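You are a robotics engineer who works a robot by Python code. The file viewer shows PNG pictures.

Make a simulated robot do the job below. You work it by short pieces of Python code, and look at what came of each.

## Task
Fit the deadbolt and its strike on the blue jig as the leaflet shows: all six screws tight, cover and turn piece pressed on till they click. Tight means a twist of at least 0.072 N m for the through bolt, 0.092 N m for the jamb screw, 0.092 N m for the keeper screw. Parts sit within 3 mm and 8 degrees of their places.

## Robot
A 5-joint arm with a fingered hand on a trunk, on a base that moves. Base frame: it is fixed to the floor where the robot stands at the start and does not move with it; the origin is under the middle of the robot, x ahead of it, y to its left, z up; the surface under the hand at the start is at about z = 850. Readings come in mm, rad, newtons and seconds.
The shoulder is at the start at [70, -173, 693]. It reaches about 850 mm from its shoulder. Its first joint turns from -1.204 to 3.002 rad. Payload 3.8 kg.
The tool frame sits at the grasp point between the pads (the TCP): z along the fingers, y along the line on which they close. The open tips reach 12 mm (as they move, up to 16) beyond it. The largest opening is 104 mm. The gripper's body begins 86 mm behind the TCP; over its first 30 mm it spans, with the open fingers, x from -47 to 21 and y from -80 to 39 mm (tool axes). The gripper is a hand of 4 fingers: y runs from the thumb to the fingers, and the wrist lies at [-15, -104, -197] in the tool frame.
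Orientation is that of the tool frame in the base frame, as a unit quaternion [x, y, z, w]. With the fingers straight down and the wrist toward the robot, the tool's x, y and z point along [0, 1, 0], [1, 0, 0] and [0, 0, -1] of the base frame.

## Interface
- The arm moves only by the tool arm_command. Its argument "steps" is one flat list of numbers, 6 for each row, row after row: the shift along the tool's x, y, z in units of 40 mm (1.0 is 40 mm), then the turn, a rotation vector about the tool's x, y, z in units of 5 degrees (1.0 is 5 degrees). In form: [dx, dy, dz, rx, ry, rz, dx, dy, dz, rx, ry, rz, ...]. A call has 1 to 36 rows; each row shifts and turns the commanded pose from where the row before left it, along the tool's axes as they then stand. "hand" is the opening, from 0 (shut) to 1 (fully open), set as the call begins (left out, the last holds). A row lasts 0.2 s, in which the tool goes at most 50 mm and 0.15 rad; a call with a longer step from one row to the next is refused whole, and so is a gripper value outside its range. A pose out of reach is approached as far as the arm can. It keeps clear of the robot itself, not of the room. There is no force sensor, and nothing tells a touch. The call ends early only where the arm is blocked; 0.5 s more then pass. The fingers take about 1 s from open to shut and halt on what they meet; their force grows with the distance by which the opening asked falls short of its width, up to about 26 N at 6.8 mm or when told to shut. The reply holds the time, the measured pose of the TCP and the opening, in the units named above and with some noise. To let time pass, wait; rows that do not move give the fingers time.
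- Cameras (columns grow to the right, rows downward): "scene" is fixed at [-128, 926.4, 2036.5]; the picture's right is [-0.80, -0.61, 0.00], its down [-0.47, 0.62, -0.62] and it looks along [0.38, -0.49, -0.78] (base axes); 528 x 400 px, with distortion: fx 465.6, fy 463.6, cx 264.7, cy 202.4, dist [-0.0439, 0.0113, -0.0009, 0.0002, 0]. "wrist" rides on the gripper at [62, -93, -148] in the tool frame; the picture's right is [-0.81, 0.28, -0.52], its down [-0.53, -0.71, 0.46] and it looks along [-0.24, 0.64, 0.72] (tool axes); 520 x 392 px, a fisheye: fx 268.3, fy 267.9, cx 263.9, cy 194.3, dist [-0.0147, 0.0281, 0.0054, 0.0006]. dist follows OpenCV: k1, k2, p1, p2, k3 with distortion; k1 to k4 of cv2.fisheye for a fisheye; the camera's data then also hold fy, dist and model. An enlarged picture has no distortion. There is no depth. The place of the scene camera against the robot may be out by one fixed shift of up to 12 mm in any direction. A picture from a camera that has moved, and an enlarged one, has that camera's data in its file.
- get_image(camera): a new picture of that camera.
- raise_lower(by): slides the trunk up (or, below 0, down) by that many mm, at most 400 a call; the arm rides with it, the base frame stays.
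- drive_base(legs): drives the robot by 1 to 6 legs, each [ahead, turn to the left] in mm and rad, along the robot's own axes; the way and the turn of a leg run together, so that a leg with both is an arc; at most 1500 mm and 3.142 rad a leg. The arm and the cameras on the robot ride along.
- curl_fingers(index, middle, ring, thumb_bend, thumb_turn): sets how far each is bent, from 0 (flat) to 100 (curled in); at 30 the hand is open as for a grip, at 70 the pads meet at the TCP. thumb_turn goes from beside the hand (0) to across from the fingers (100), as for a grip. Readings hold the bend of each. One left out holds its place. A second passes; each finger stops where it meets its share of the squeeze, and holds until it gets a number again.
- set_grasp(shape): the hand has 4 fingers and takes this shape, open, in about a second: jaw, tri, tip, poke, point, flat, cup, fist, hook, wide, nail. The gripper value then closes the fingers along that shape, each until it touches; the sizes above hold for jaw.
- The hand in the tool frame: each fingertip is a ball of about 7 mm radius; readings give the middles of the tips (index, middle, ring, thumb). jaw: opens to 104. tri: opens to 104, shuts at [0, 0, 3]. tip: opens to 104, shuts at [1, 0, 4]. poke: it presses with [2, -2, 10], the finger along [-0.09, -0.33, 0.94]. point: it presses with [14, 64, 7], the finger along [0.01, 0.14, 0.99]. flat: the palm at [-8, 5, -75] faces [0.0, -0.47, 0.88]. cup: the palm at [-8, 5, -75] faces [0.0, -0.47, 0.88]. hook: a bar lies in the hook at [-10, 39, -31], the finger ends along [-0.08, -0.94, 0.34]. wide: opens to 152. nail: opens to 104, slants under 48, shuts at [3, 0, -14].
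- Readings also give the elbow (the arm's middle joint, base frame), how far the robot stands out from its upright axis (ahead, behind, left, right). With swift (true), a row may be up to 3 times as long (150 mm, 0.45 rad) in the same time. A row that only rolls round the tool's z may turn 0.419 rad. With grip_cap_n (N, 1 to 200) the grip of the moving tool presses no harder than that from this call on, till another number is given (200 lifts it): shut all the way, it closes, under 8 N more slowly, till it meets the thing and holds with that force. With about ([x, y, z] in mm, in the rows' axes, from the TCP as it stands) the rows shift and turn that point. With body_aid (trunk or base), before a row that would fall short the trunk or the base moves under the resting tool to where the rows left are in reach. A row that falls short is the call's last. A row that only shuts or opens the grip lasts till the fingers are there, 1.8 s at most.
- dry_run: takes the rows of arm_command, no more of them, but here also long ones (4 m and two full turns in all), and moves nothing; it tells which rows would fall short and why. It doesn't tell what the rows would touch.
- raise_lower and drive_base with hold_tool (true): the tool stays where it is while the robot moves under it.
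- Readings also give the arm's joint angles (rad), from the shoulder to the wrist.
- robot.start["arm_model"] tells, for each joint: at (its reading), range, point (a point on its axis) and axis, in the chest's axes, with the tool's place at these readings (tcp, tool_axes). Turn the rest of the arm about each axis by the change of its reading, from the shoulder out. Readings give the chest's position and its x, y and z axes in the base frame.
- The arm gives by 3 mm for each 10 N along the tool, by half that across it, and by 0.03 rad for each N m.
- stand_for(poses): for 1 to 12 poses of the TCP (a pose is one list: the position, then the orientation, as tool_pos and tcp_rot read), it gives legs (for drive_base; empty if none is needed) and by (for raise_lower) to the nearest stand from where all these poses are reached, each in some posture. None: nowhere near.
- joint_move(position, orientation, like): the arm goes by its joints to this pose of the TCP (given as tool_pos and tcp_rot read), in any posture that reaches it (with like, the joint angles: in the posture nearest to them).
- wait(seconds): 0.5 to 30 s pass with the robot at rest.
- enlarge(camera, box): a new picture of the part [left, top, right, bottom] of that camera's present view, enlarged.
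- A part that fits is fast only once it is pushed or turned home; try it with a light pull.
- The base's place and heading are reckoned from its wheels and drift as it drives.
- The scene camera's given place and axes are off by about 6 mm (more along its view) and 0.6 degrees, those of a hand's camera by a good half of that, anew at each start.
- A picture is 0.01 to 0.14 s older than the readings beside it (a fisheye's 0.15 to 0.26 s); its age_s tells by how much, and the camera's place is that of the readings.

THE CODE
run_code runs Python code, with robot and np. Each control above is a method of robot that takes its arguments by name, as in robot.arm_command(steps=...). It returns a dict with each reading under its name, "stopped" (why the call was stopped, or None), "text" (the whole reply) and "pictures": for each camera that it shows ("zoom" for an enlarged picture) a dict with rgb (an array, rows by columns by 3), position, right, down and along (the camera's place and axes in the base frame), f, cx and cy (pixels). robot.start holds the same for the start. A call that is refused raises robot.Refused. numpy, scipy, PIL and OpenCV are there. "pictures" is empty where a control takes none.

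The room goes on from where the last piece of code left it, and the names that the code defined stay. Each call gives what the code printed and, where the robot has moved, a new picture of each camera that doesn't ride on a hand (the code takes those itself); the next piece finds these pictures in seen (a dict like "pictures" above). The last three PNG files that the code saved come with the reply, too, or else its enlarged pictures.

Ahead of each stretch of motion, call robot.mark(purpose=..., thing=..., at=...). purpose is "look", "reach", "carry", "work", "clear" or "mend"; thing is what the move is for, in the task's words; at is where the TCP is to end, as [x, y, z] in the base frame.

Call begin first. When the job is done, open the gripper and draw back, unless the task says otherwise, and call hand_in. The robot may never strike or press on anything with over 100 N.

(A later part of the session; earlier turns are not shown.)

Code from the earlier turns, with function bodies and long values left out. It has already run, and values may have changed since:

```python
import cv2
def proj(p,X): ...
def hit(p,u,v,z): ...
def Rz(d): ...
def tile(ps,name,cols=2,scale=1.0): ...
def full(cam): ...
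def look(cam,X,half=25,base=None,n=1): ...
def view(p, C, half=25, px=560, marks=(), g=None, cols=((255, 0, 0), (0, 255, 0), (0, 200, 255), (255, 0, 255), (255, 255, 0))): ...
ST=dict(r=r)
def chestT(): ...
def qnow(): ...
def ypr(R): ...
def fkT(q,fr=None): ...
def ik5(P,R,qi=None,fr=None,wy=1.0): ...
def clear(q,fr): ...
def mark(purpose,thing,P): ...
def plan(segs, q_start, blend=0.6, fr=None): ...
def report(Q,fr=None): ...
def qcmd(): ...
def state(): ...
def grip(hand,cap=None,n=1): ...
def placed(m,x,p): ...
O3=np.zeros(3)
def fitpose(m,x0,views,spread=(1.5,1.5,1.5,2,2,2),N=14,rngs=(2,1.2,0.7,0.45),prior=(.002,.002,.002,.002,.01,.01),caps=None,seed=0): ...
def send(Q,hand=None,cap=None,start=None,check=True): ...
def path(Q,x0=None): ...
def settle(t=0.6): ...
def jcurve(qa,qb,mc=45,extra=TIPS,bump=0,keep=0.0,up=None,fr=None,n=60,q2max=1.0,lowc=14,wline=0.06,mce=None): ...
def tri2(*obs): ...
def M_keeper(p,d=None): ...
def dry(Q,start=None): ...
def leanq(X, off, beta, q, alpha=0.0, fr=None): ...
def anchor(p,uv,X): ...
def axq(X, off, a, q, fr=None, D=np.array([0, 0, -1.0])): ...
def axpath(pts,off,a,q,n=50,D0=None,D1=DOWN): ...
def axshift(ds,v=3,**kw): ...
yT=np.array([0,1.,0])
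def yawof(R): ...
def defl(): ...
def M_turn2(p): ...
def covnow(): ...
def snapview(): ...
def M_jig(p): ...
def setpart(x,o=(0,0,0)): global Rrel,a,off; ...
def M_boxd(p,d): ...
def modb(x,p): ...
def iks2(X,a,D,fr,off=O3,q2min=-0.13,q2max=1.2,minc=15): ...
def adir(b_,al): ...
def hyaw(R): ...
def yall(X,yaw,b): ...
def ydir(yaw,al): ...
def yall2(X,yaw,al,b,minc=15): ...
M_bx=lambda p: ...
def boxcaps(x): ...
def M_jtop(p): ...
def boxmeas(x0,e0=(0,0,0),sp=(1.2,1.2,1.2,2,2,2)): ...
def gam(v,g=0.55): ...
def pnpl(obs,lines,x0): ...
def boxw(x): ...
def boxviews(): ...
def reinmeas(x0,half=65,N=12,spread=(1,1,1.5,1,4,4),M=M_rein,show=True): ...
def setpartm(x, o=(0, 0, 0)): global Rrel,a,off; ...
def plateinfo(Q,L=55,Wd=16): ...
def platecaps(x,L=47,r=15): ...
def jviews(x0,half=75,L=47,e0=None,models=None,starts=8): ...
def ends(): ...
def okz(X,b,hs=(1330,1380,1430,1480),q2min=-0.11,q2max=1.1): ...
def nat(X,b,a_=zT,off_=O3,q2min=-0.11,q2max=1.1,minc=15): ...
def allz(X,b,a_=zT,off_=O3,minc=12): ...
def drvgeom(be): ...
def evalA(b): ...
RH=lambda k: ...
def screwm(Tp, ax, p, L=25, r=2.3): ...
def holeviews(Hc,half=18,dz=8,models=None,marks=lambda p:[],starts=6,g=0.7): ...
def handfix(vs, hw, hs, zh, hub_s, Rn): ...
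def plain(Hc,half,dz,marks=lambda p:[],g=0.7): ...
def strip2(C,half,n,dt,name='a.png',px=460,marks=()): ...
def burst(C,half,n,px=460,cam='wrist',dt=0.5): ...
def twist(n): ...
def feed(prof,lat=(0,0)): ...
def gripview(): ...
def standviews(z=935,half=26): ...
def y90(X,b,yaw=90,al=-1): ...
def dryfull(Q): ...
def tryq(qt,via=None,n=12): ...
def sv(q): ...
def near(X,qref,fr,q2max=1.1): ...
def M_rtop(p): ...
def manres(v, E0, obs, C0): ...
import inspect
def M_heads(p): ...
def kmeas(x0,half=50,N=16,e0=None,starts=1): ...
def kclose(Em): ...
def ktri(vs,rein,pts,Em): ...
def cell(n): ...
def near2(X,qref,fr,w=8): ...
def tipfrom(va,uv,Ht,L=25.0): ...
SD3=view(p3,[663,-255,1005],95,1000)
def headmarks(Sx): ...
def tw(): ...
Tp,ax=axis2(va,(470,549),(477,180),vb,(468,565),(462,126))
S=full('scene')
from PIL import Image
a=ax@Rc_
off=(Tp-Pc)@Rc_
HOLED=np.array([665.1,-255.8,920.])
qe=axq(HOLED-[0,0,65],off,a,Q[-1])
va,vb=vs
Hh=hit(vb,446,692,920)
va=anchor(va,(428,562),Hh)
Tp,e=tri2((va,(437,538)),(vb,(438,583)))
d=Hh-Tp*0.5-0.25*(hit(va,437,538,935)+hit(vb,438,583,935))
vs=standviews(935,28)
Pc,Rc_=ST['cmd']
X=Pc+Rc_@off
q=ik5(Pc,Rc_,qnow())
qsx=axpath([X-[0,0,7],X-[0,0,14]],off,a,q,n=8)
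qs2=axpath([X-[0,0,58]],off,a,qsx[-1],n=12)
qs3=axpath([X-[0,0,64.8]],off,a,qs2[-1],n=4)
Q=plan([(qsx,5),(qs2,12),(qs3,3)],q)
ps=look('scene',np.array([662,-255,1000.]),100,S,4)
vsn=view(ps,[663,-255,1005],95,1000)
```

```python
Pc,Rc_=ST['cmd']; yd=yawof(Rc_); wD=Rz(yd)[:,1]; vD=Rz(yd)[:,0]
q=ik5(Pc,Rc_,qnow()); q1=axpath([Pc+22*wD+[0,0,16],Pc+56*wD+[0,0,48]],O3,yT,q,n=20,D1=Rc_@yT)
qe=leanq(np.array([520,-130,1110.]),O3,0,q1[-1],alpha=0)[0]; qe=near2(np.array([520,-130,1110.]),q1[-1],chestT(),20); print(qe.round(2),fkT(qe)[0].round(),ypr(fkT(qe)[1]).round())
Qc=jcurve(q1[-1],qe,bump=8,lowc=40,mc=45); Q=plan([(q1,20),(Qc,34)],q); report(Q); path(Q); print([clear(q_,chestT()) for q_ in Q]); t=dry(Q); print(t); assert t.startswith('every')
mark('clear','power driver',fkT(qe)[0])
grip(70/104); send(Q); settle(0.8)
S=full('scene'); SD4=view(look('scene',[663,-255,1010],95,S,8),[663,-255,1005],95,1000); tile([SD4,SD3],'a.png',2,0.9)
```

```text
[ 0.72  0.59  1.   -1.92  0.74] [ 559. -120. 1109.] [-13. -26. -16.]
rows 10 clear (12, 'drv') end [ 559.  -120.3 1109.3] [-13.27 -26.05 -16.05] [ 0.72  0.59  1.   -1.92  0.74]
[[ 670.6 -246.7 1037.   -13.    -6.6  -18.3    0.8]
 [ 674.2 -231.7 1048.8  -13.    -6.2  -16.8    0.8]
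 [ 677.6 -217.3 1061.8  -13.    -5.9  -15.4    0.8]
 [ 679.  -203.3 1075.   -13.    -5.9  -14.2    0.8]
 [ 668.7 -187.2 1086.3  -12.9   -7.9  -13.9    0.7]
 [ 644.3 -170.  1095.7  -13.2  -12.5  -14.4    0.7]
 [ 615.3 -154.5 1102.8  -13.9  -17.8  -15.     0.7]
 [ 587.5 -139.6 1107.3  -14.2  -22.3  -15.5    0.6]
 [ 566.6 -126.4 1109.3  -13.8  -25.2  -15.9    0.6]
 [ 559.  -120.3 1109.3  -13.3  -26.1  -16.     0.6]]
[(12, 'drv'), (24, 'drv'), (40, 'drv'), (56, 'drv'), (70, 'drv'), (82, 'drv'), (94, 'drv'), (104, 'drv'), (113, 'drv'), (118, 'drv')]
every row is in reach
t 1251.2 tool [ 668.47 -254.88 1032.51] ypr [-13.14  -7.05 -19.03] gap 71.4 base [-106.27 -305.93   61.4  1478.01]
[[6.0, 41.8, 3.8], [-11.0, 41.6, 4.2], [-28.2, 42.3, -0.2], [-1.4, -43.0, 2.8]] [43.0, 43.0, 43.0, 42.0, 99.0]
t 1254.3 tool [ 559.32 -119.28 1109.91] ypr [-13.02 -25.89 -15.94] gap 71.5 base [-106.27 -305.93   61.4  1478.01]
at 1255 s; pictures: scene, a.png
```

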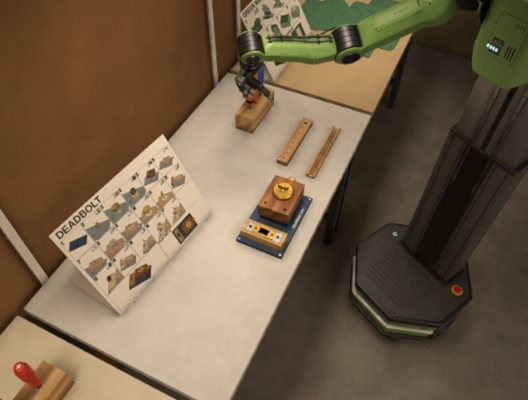

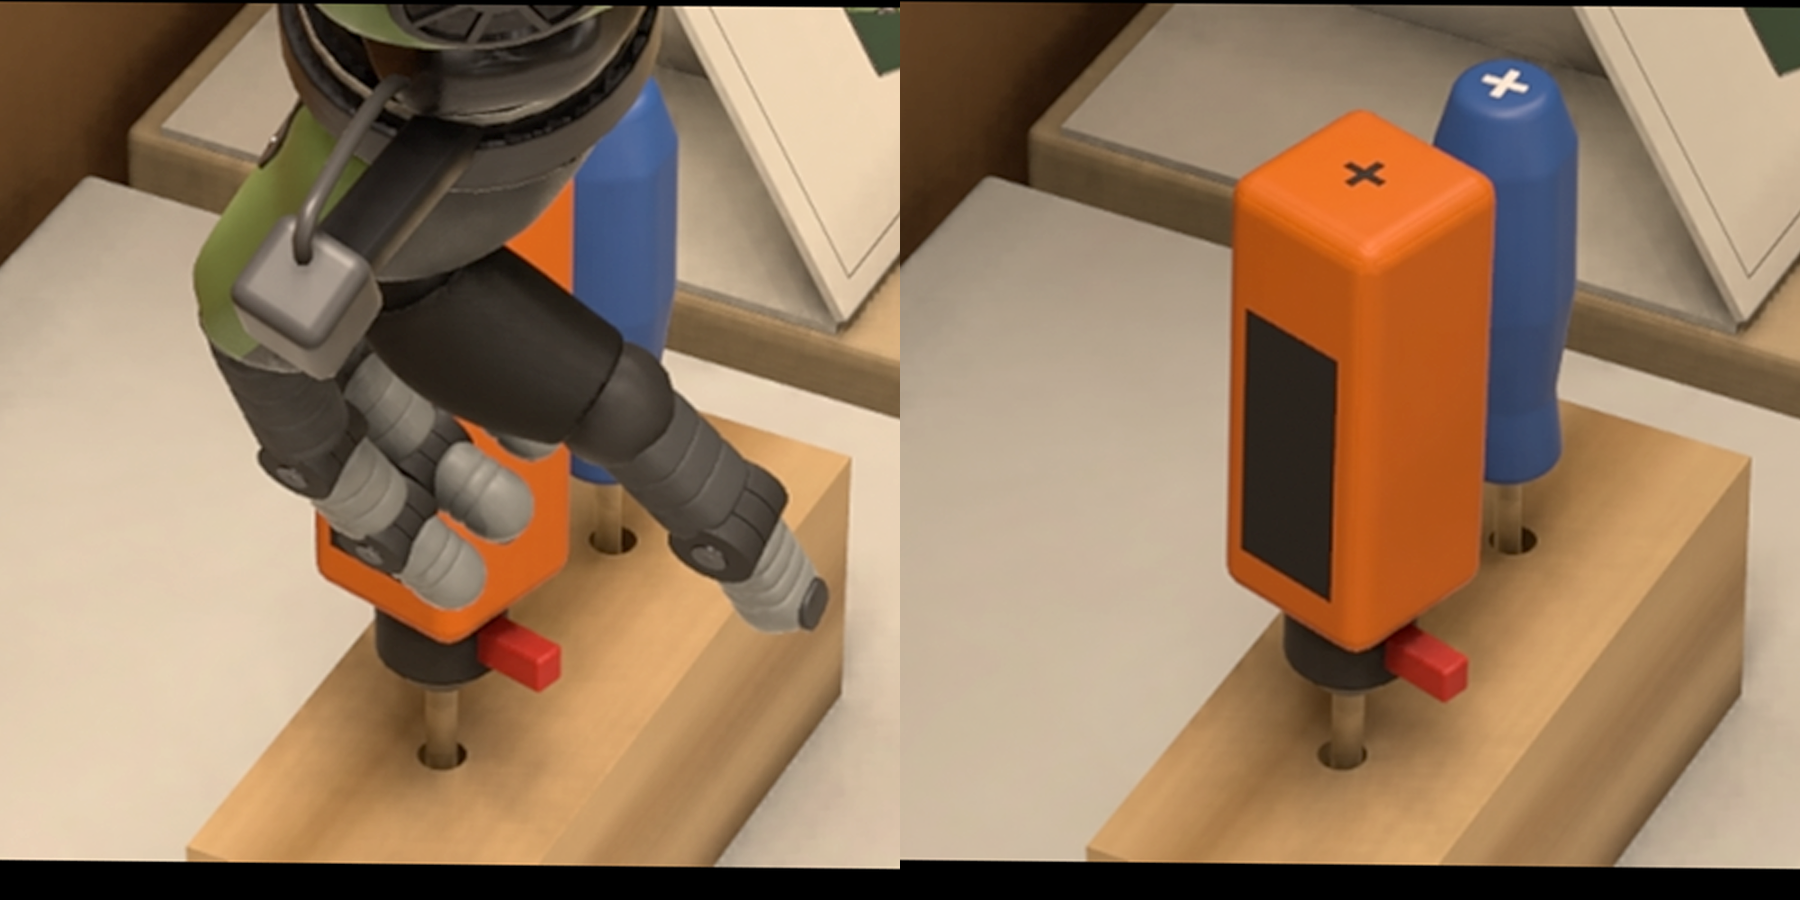

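```python
pc=covnow()
ps=look('scene',[390.3,206.8,897],75,S,8)
xk=fitpose(M_keeper,[391.2,206.6,896.7,-1,0,0],[ps],N=8,spread=(.5,.5,.01,.5,.01,.01),prior=(.002,.002,30,.002,30,30),caps=[(np.array([416.3,206.6,897.]),np.array([416.3,206.6,901.]),5),(np.array([364.3,206.6,897.]),np.array([364.3,206.6,901.]),5)])
pj=look('scene',[390,115,905],150,S,8)
tile([view(pj,[390,115,905],150,1300)],'a.png',1)
tile([gam(view(pc,[391,72,945],48,900),0.8),gam(view(ps,[390.3,206.8,897],62,900,marks=[placed(M_keeper,xk,ps)[0]]),0.8)],'b.png',2)
Wn=full('wrist'); Image.fromarray(cv2.resize(Wn['rgb'],None,fx=2.5,fy=2.5,interpolation=cv2.INTER_CUBIC)).save('c.png'); print(proj(Wn,np.array([391,72,945.])))
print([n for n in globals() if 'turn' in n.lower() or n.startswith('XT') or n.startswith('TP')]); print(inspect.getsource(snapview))
```

```text
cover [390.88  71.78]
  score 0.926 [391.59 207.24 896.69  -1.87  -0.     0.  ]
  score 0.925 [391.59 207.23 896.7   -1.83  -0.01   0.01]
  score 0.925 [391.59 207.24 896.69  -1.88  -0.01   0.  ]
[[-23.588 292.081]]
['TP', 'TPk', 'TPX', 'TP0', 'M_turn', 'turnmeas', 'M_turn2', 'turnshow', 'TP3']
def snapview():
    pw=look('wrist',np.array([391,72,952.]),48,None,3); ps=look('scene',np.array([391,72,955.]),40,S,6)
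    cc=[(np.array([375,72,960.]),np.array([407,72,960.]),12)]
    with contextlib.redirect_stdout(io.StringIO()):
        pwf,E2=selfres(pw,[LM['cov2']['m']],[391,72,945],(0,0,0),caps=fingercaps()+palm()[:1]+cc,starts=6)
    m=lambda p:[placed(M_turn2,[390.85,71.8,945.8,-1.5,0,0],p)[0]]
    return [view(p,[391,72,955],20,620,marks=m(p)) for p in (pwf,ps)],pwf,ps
at 1255 s; pictures: a.png, b.png, c.png
```

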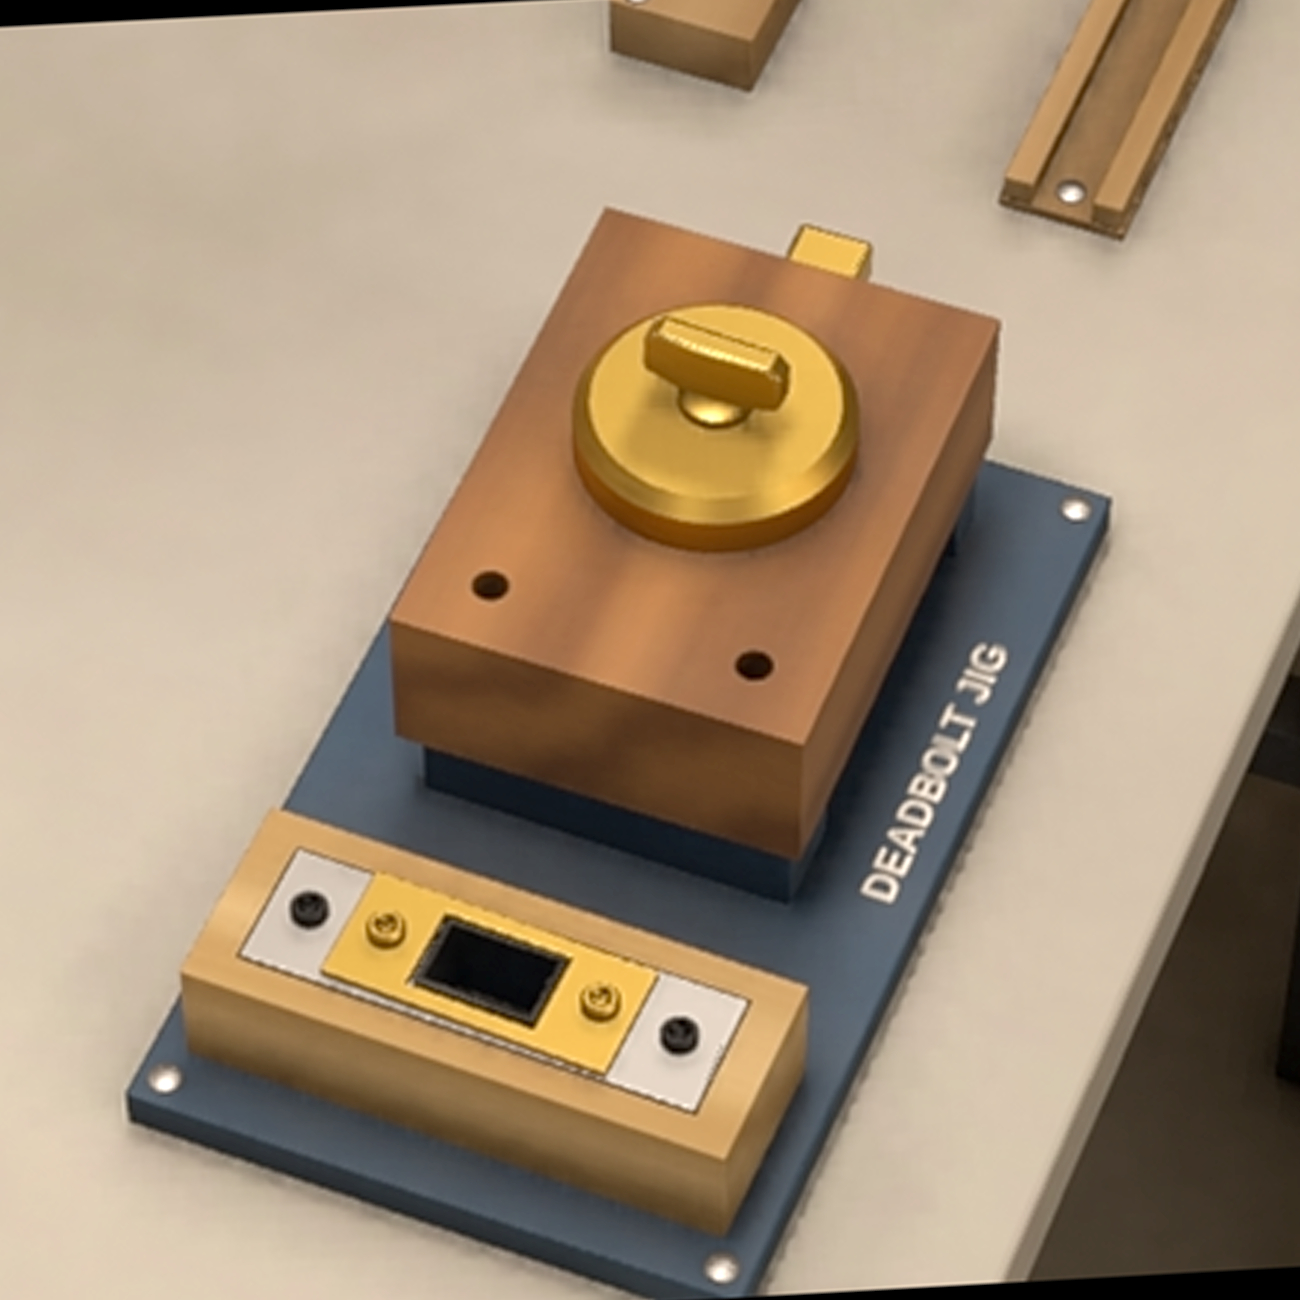

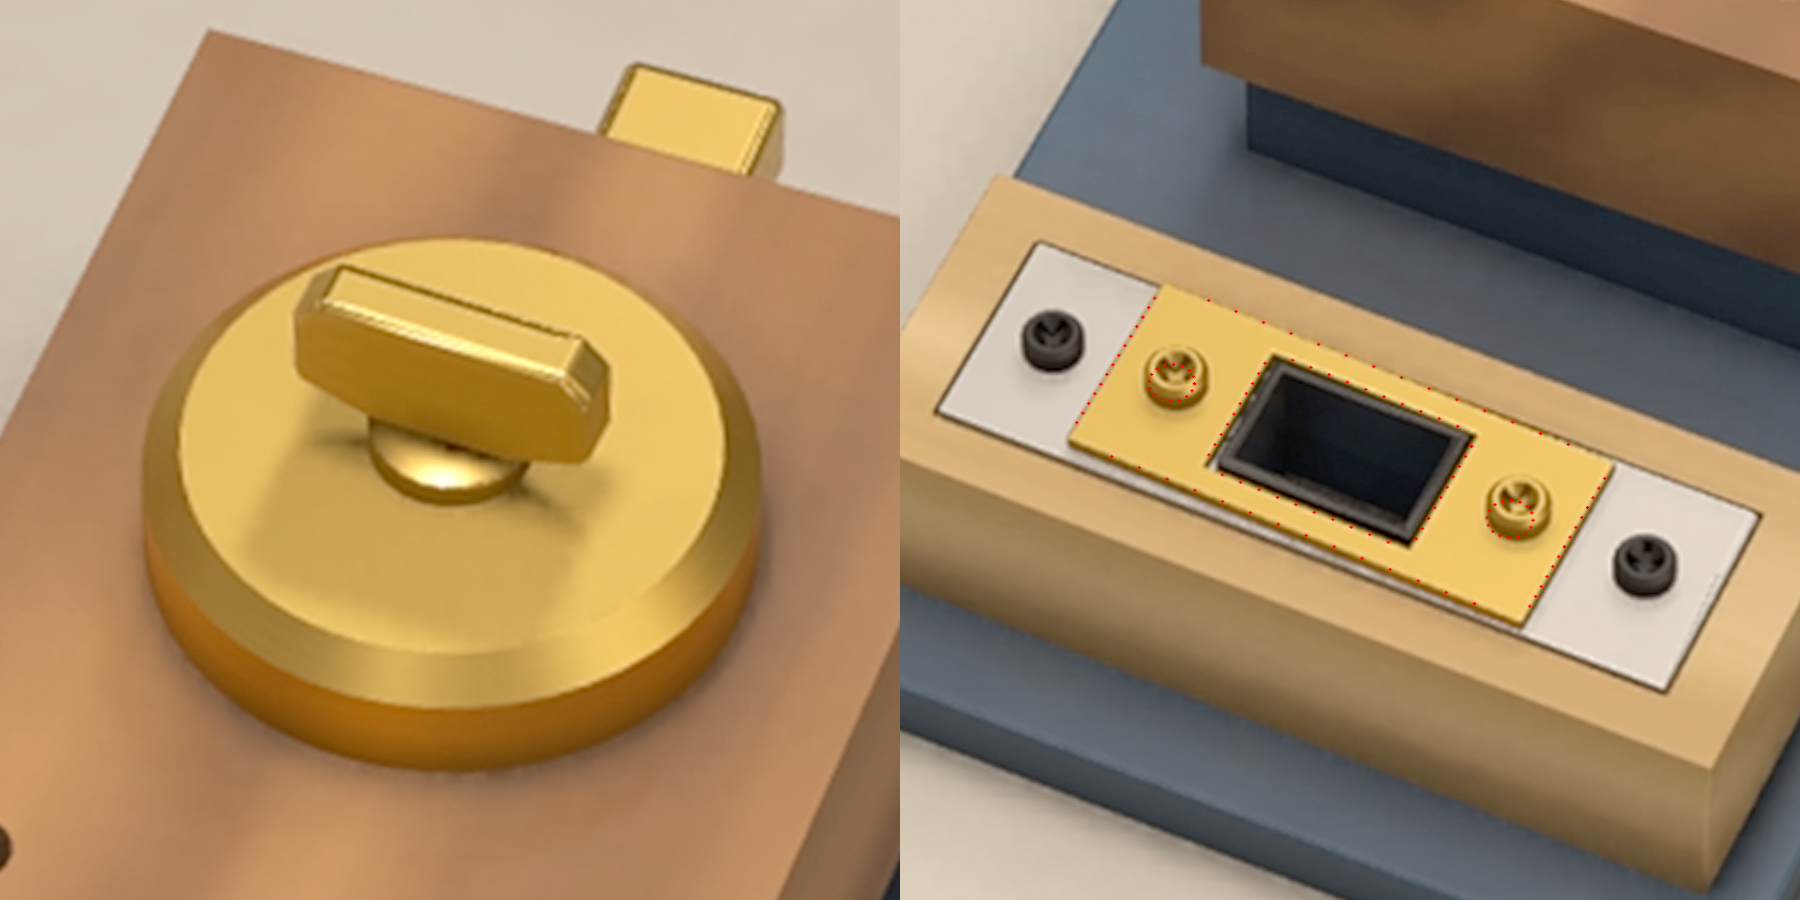

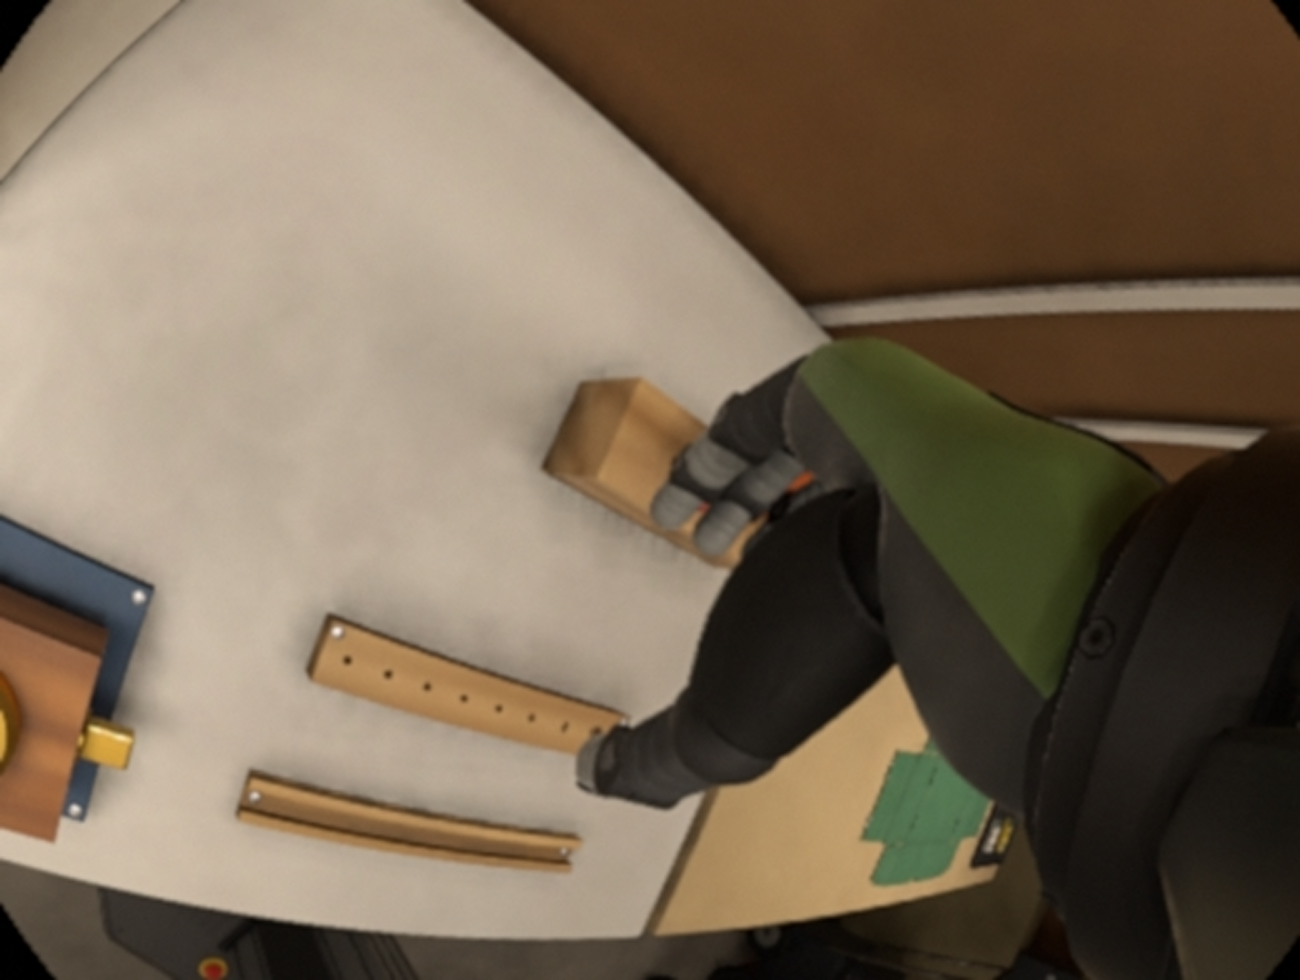

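```python
ps=look('scene',np.array([391,72,955.]),32,S,10)
tile([gam(view(ps,[391,72,955],24,900,marks=[placed(M_turn2,[390.85,71.8,945.8,-1.5,0,0],ps)[0]]),0.8)],'a.png',1)
xt=fitpose(M_turn2,[390.85,71.8,945.8,-1.5,0,0],[ps],N=6,spread=(.3,.01,.5,1,.01,.01),prior=(.01,30,.002,.002,30,30),caps=[])
state(); print(ST['r']['fingertips'])
```

```text
score 0.830 [390.59  71.8  945.8    0.5   -0.01  -0.  ]
  score 0.829 [390.6   71.81 945.78   0.66  -0.01   0.  ]
  score 0.828 [390.59  71.8  945.85   0.37  -0.01   0.  ]
t 1255.1 tool [ 558.93 -119.21 1108.21] ypr [-13.02 -25.89 -15.94] gap 71.5 base [-106.27 -305.93   61.4  1478.01]
[[6.0, 41.8, 3.8], [-11.0, 41.6, 4.2], [-26.5, 41.9, 0.3], [-1.4, -43.0, 2.8]]
at 1255 s; pictures: a.png
```

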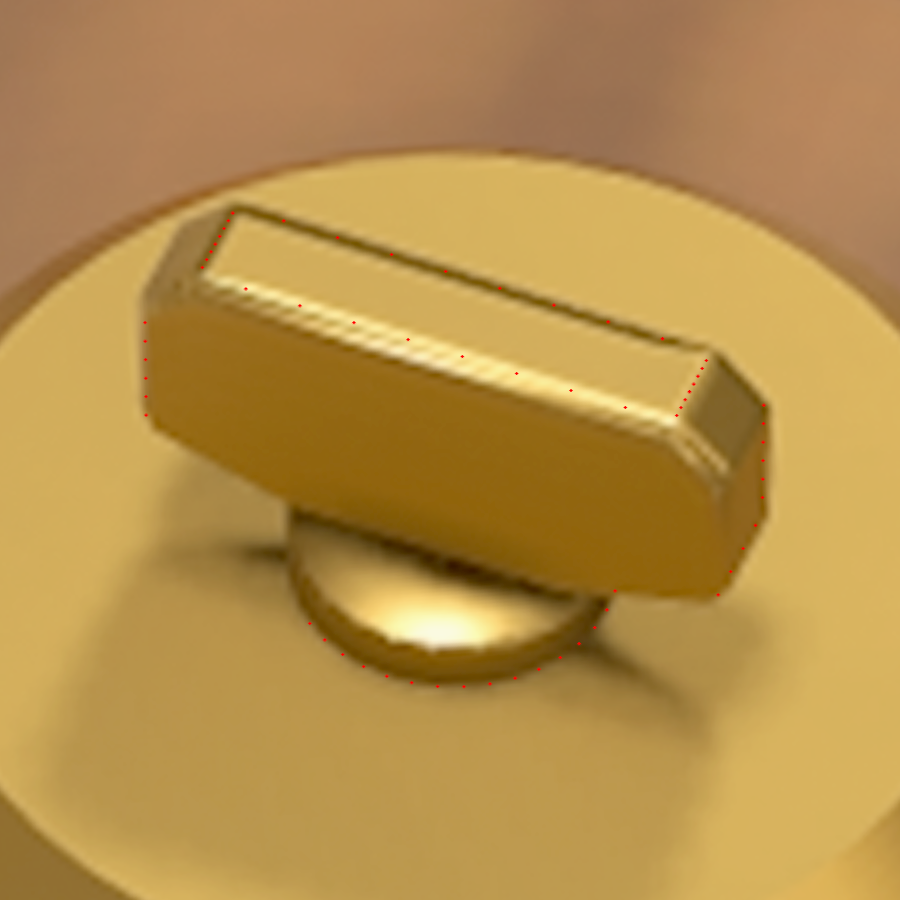

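Request:
hand_in()

```text
Handed in.
```

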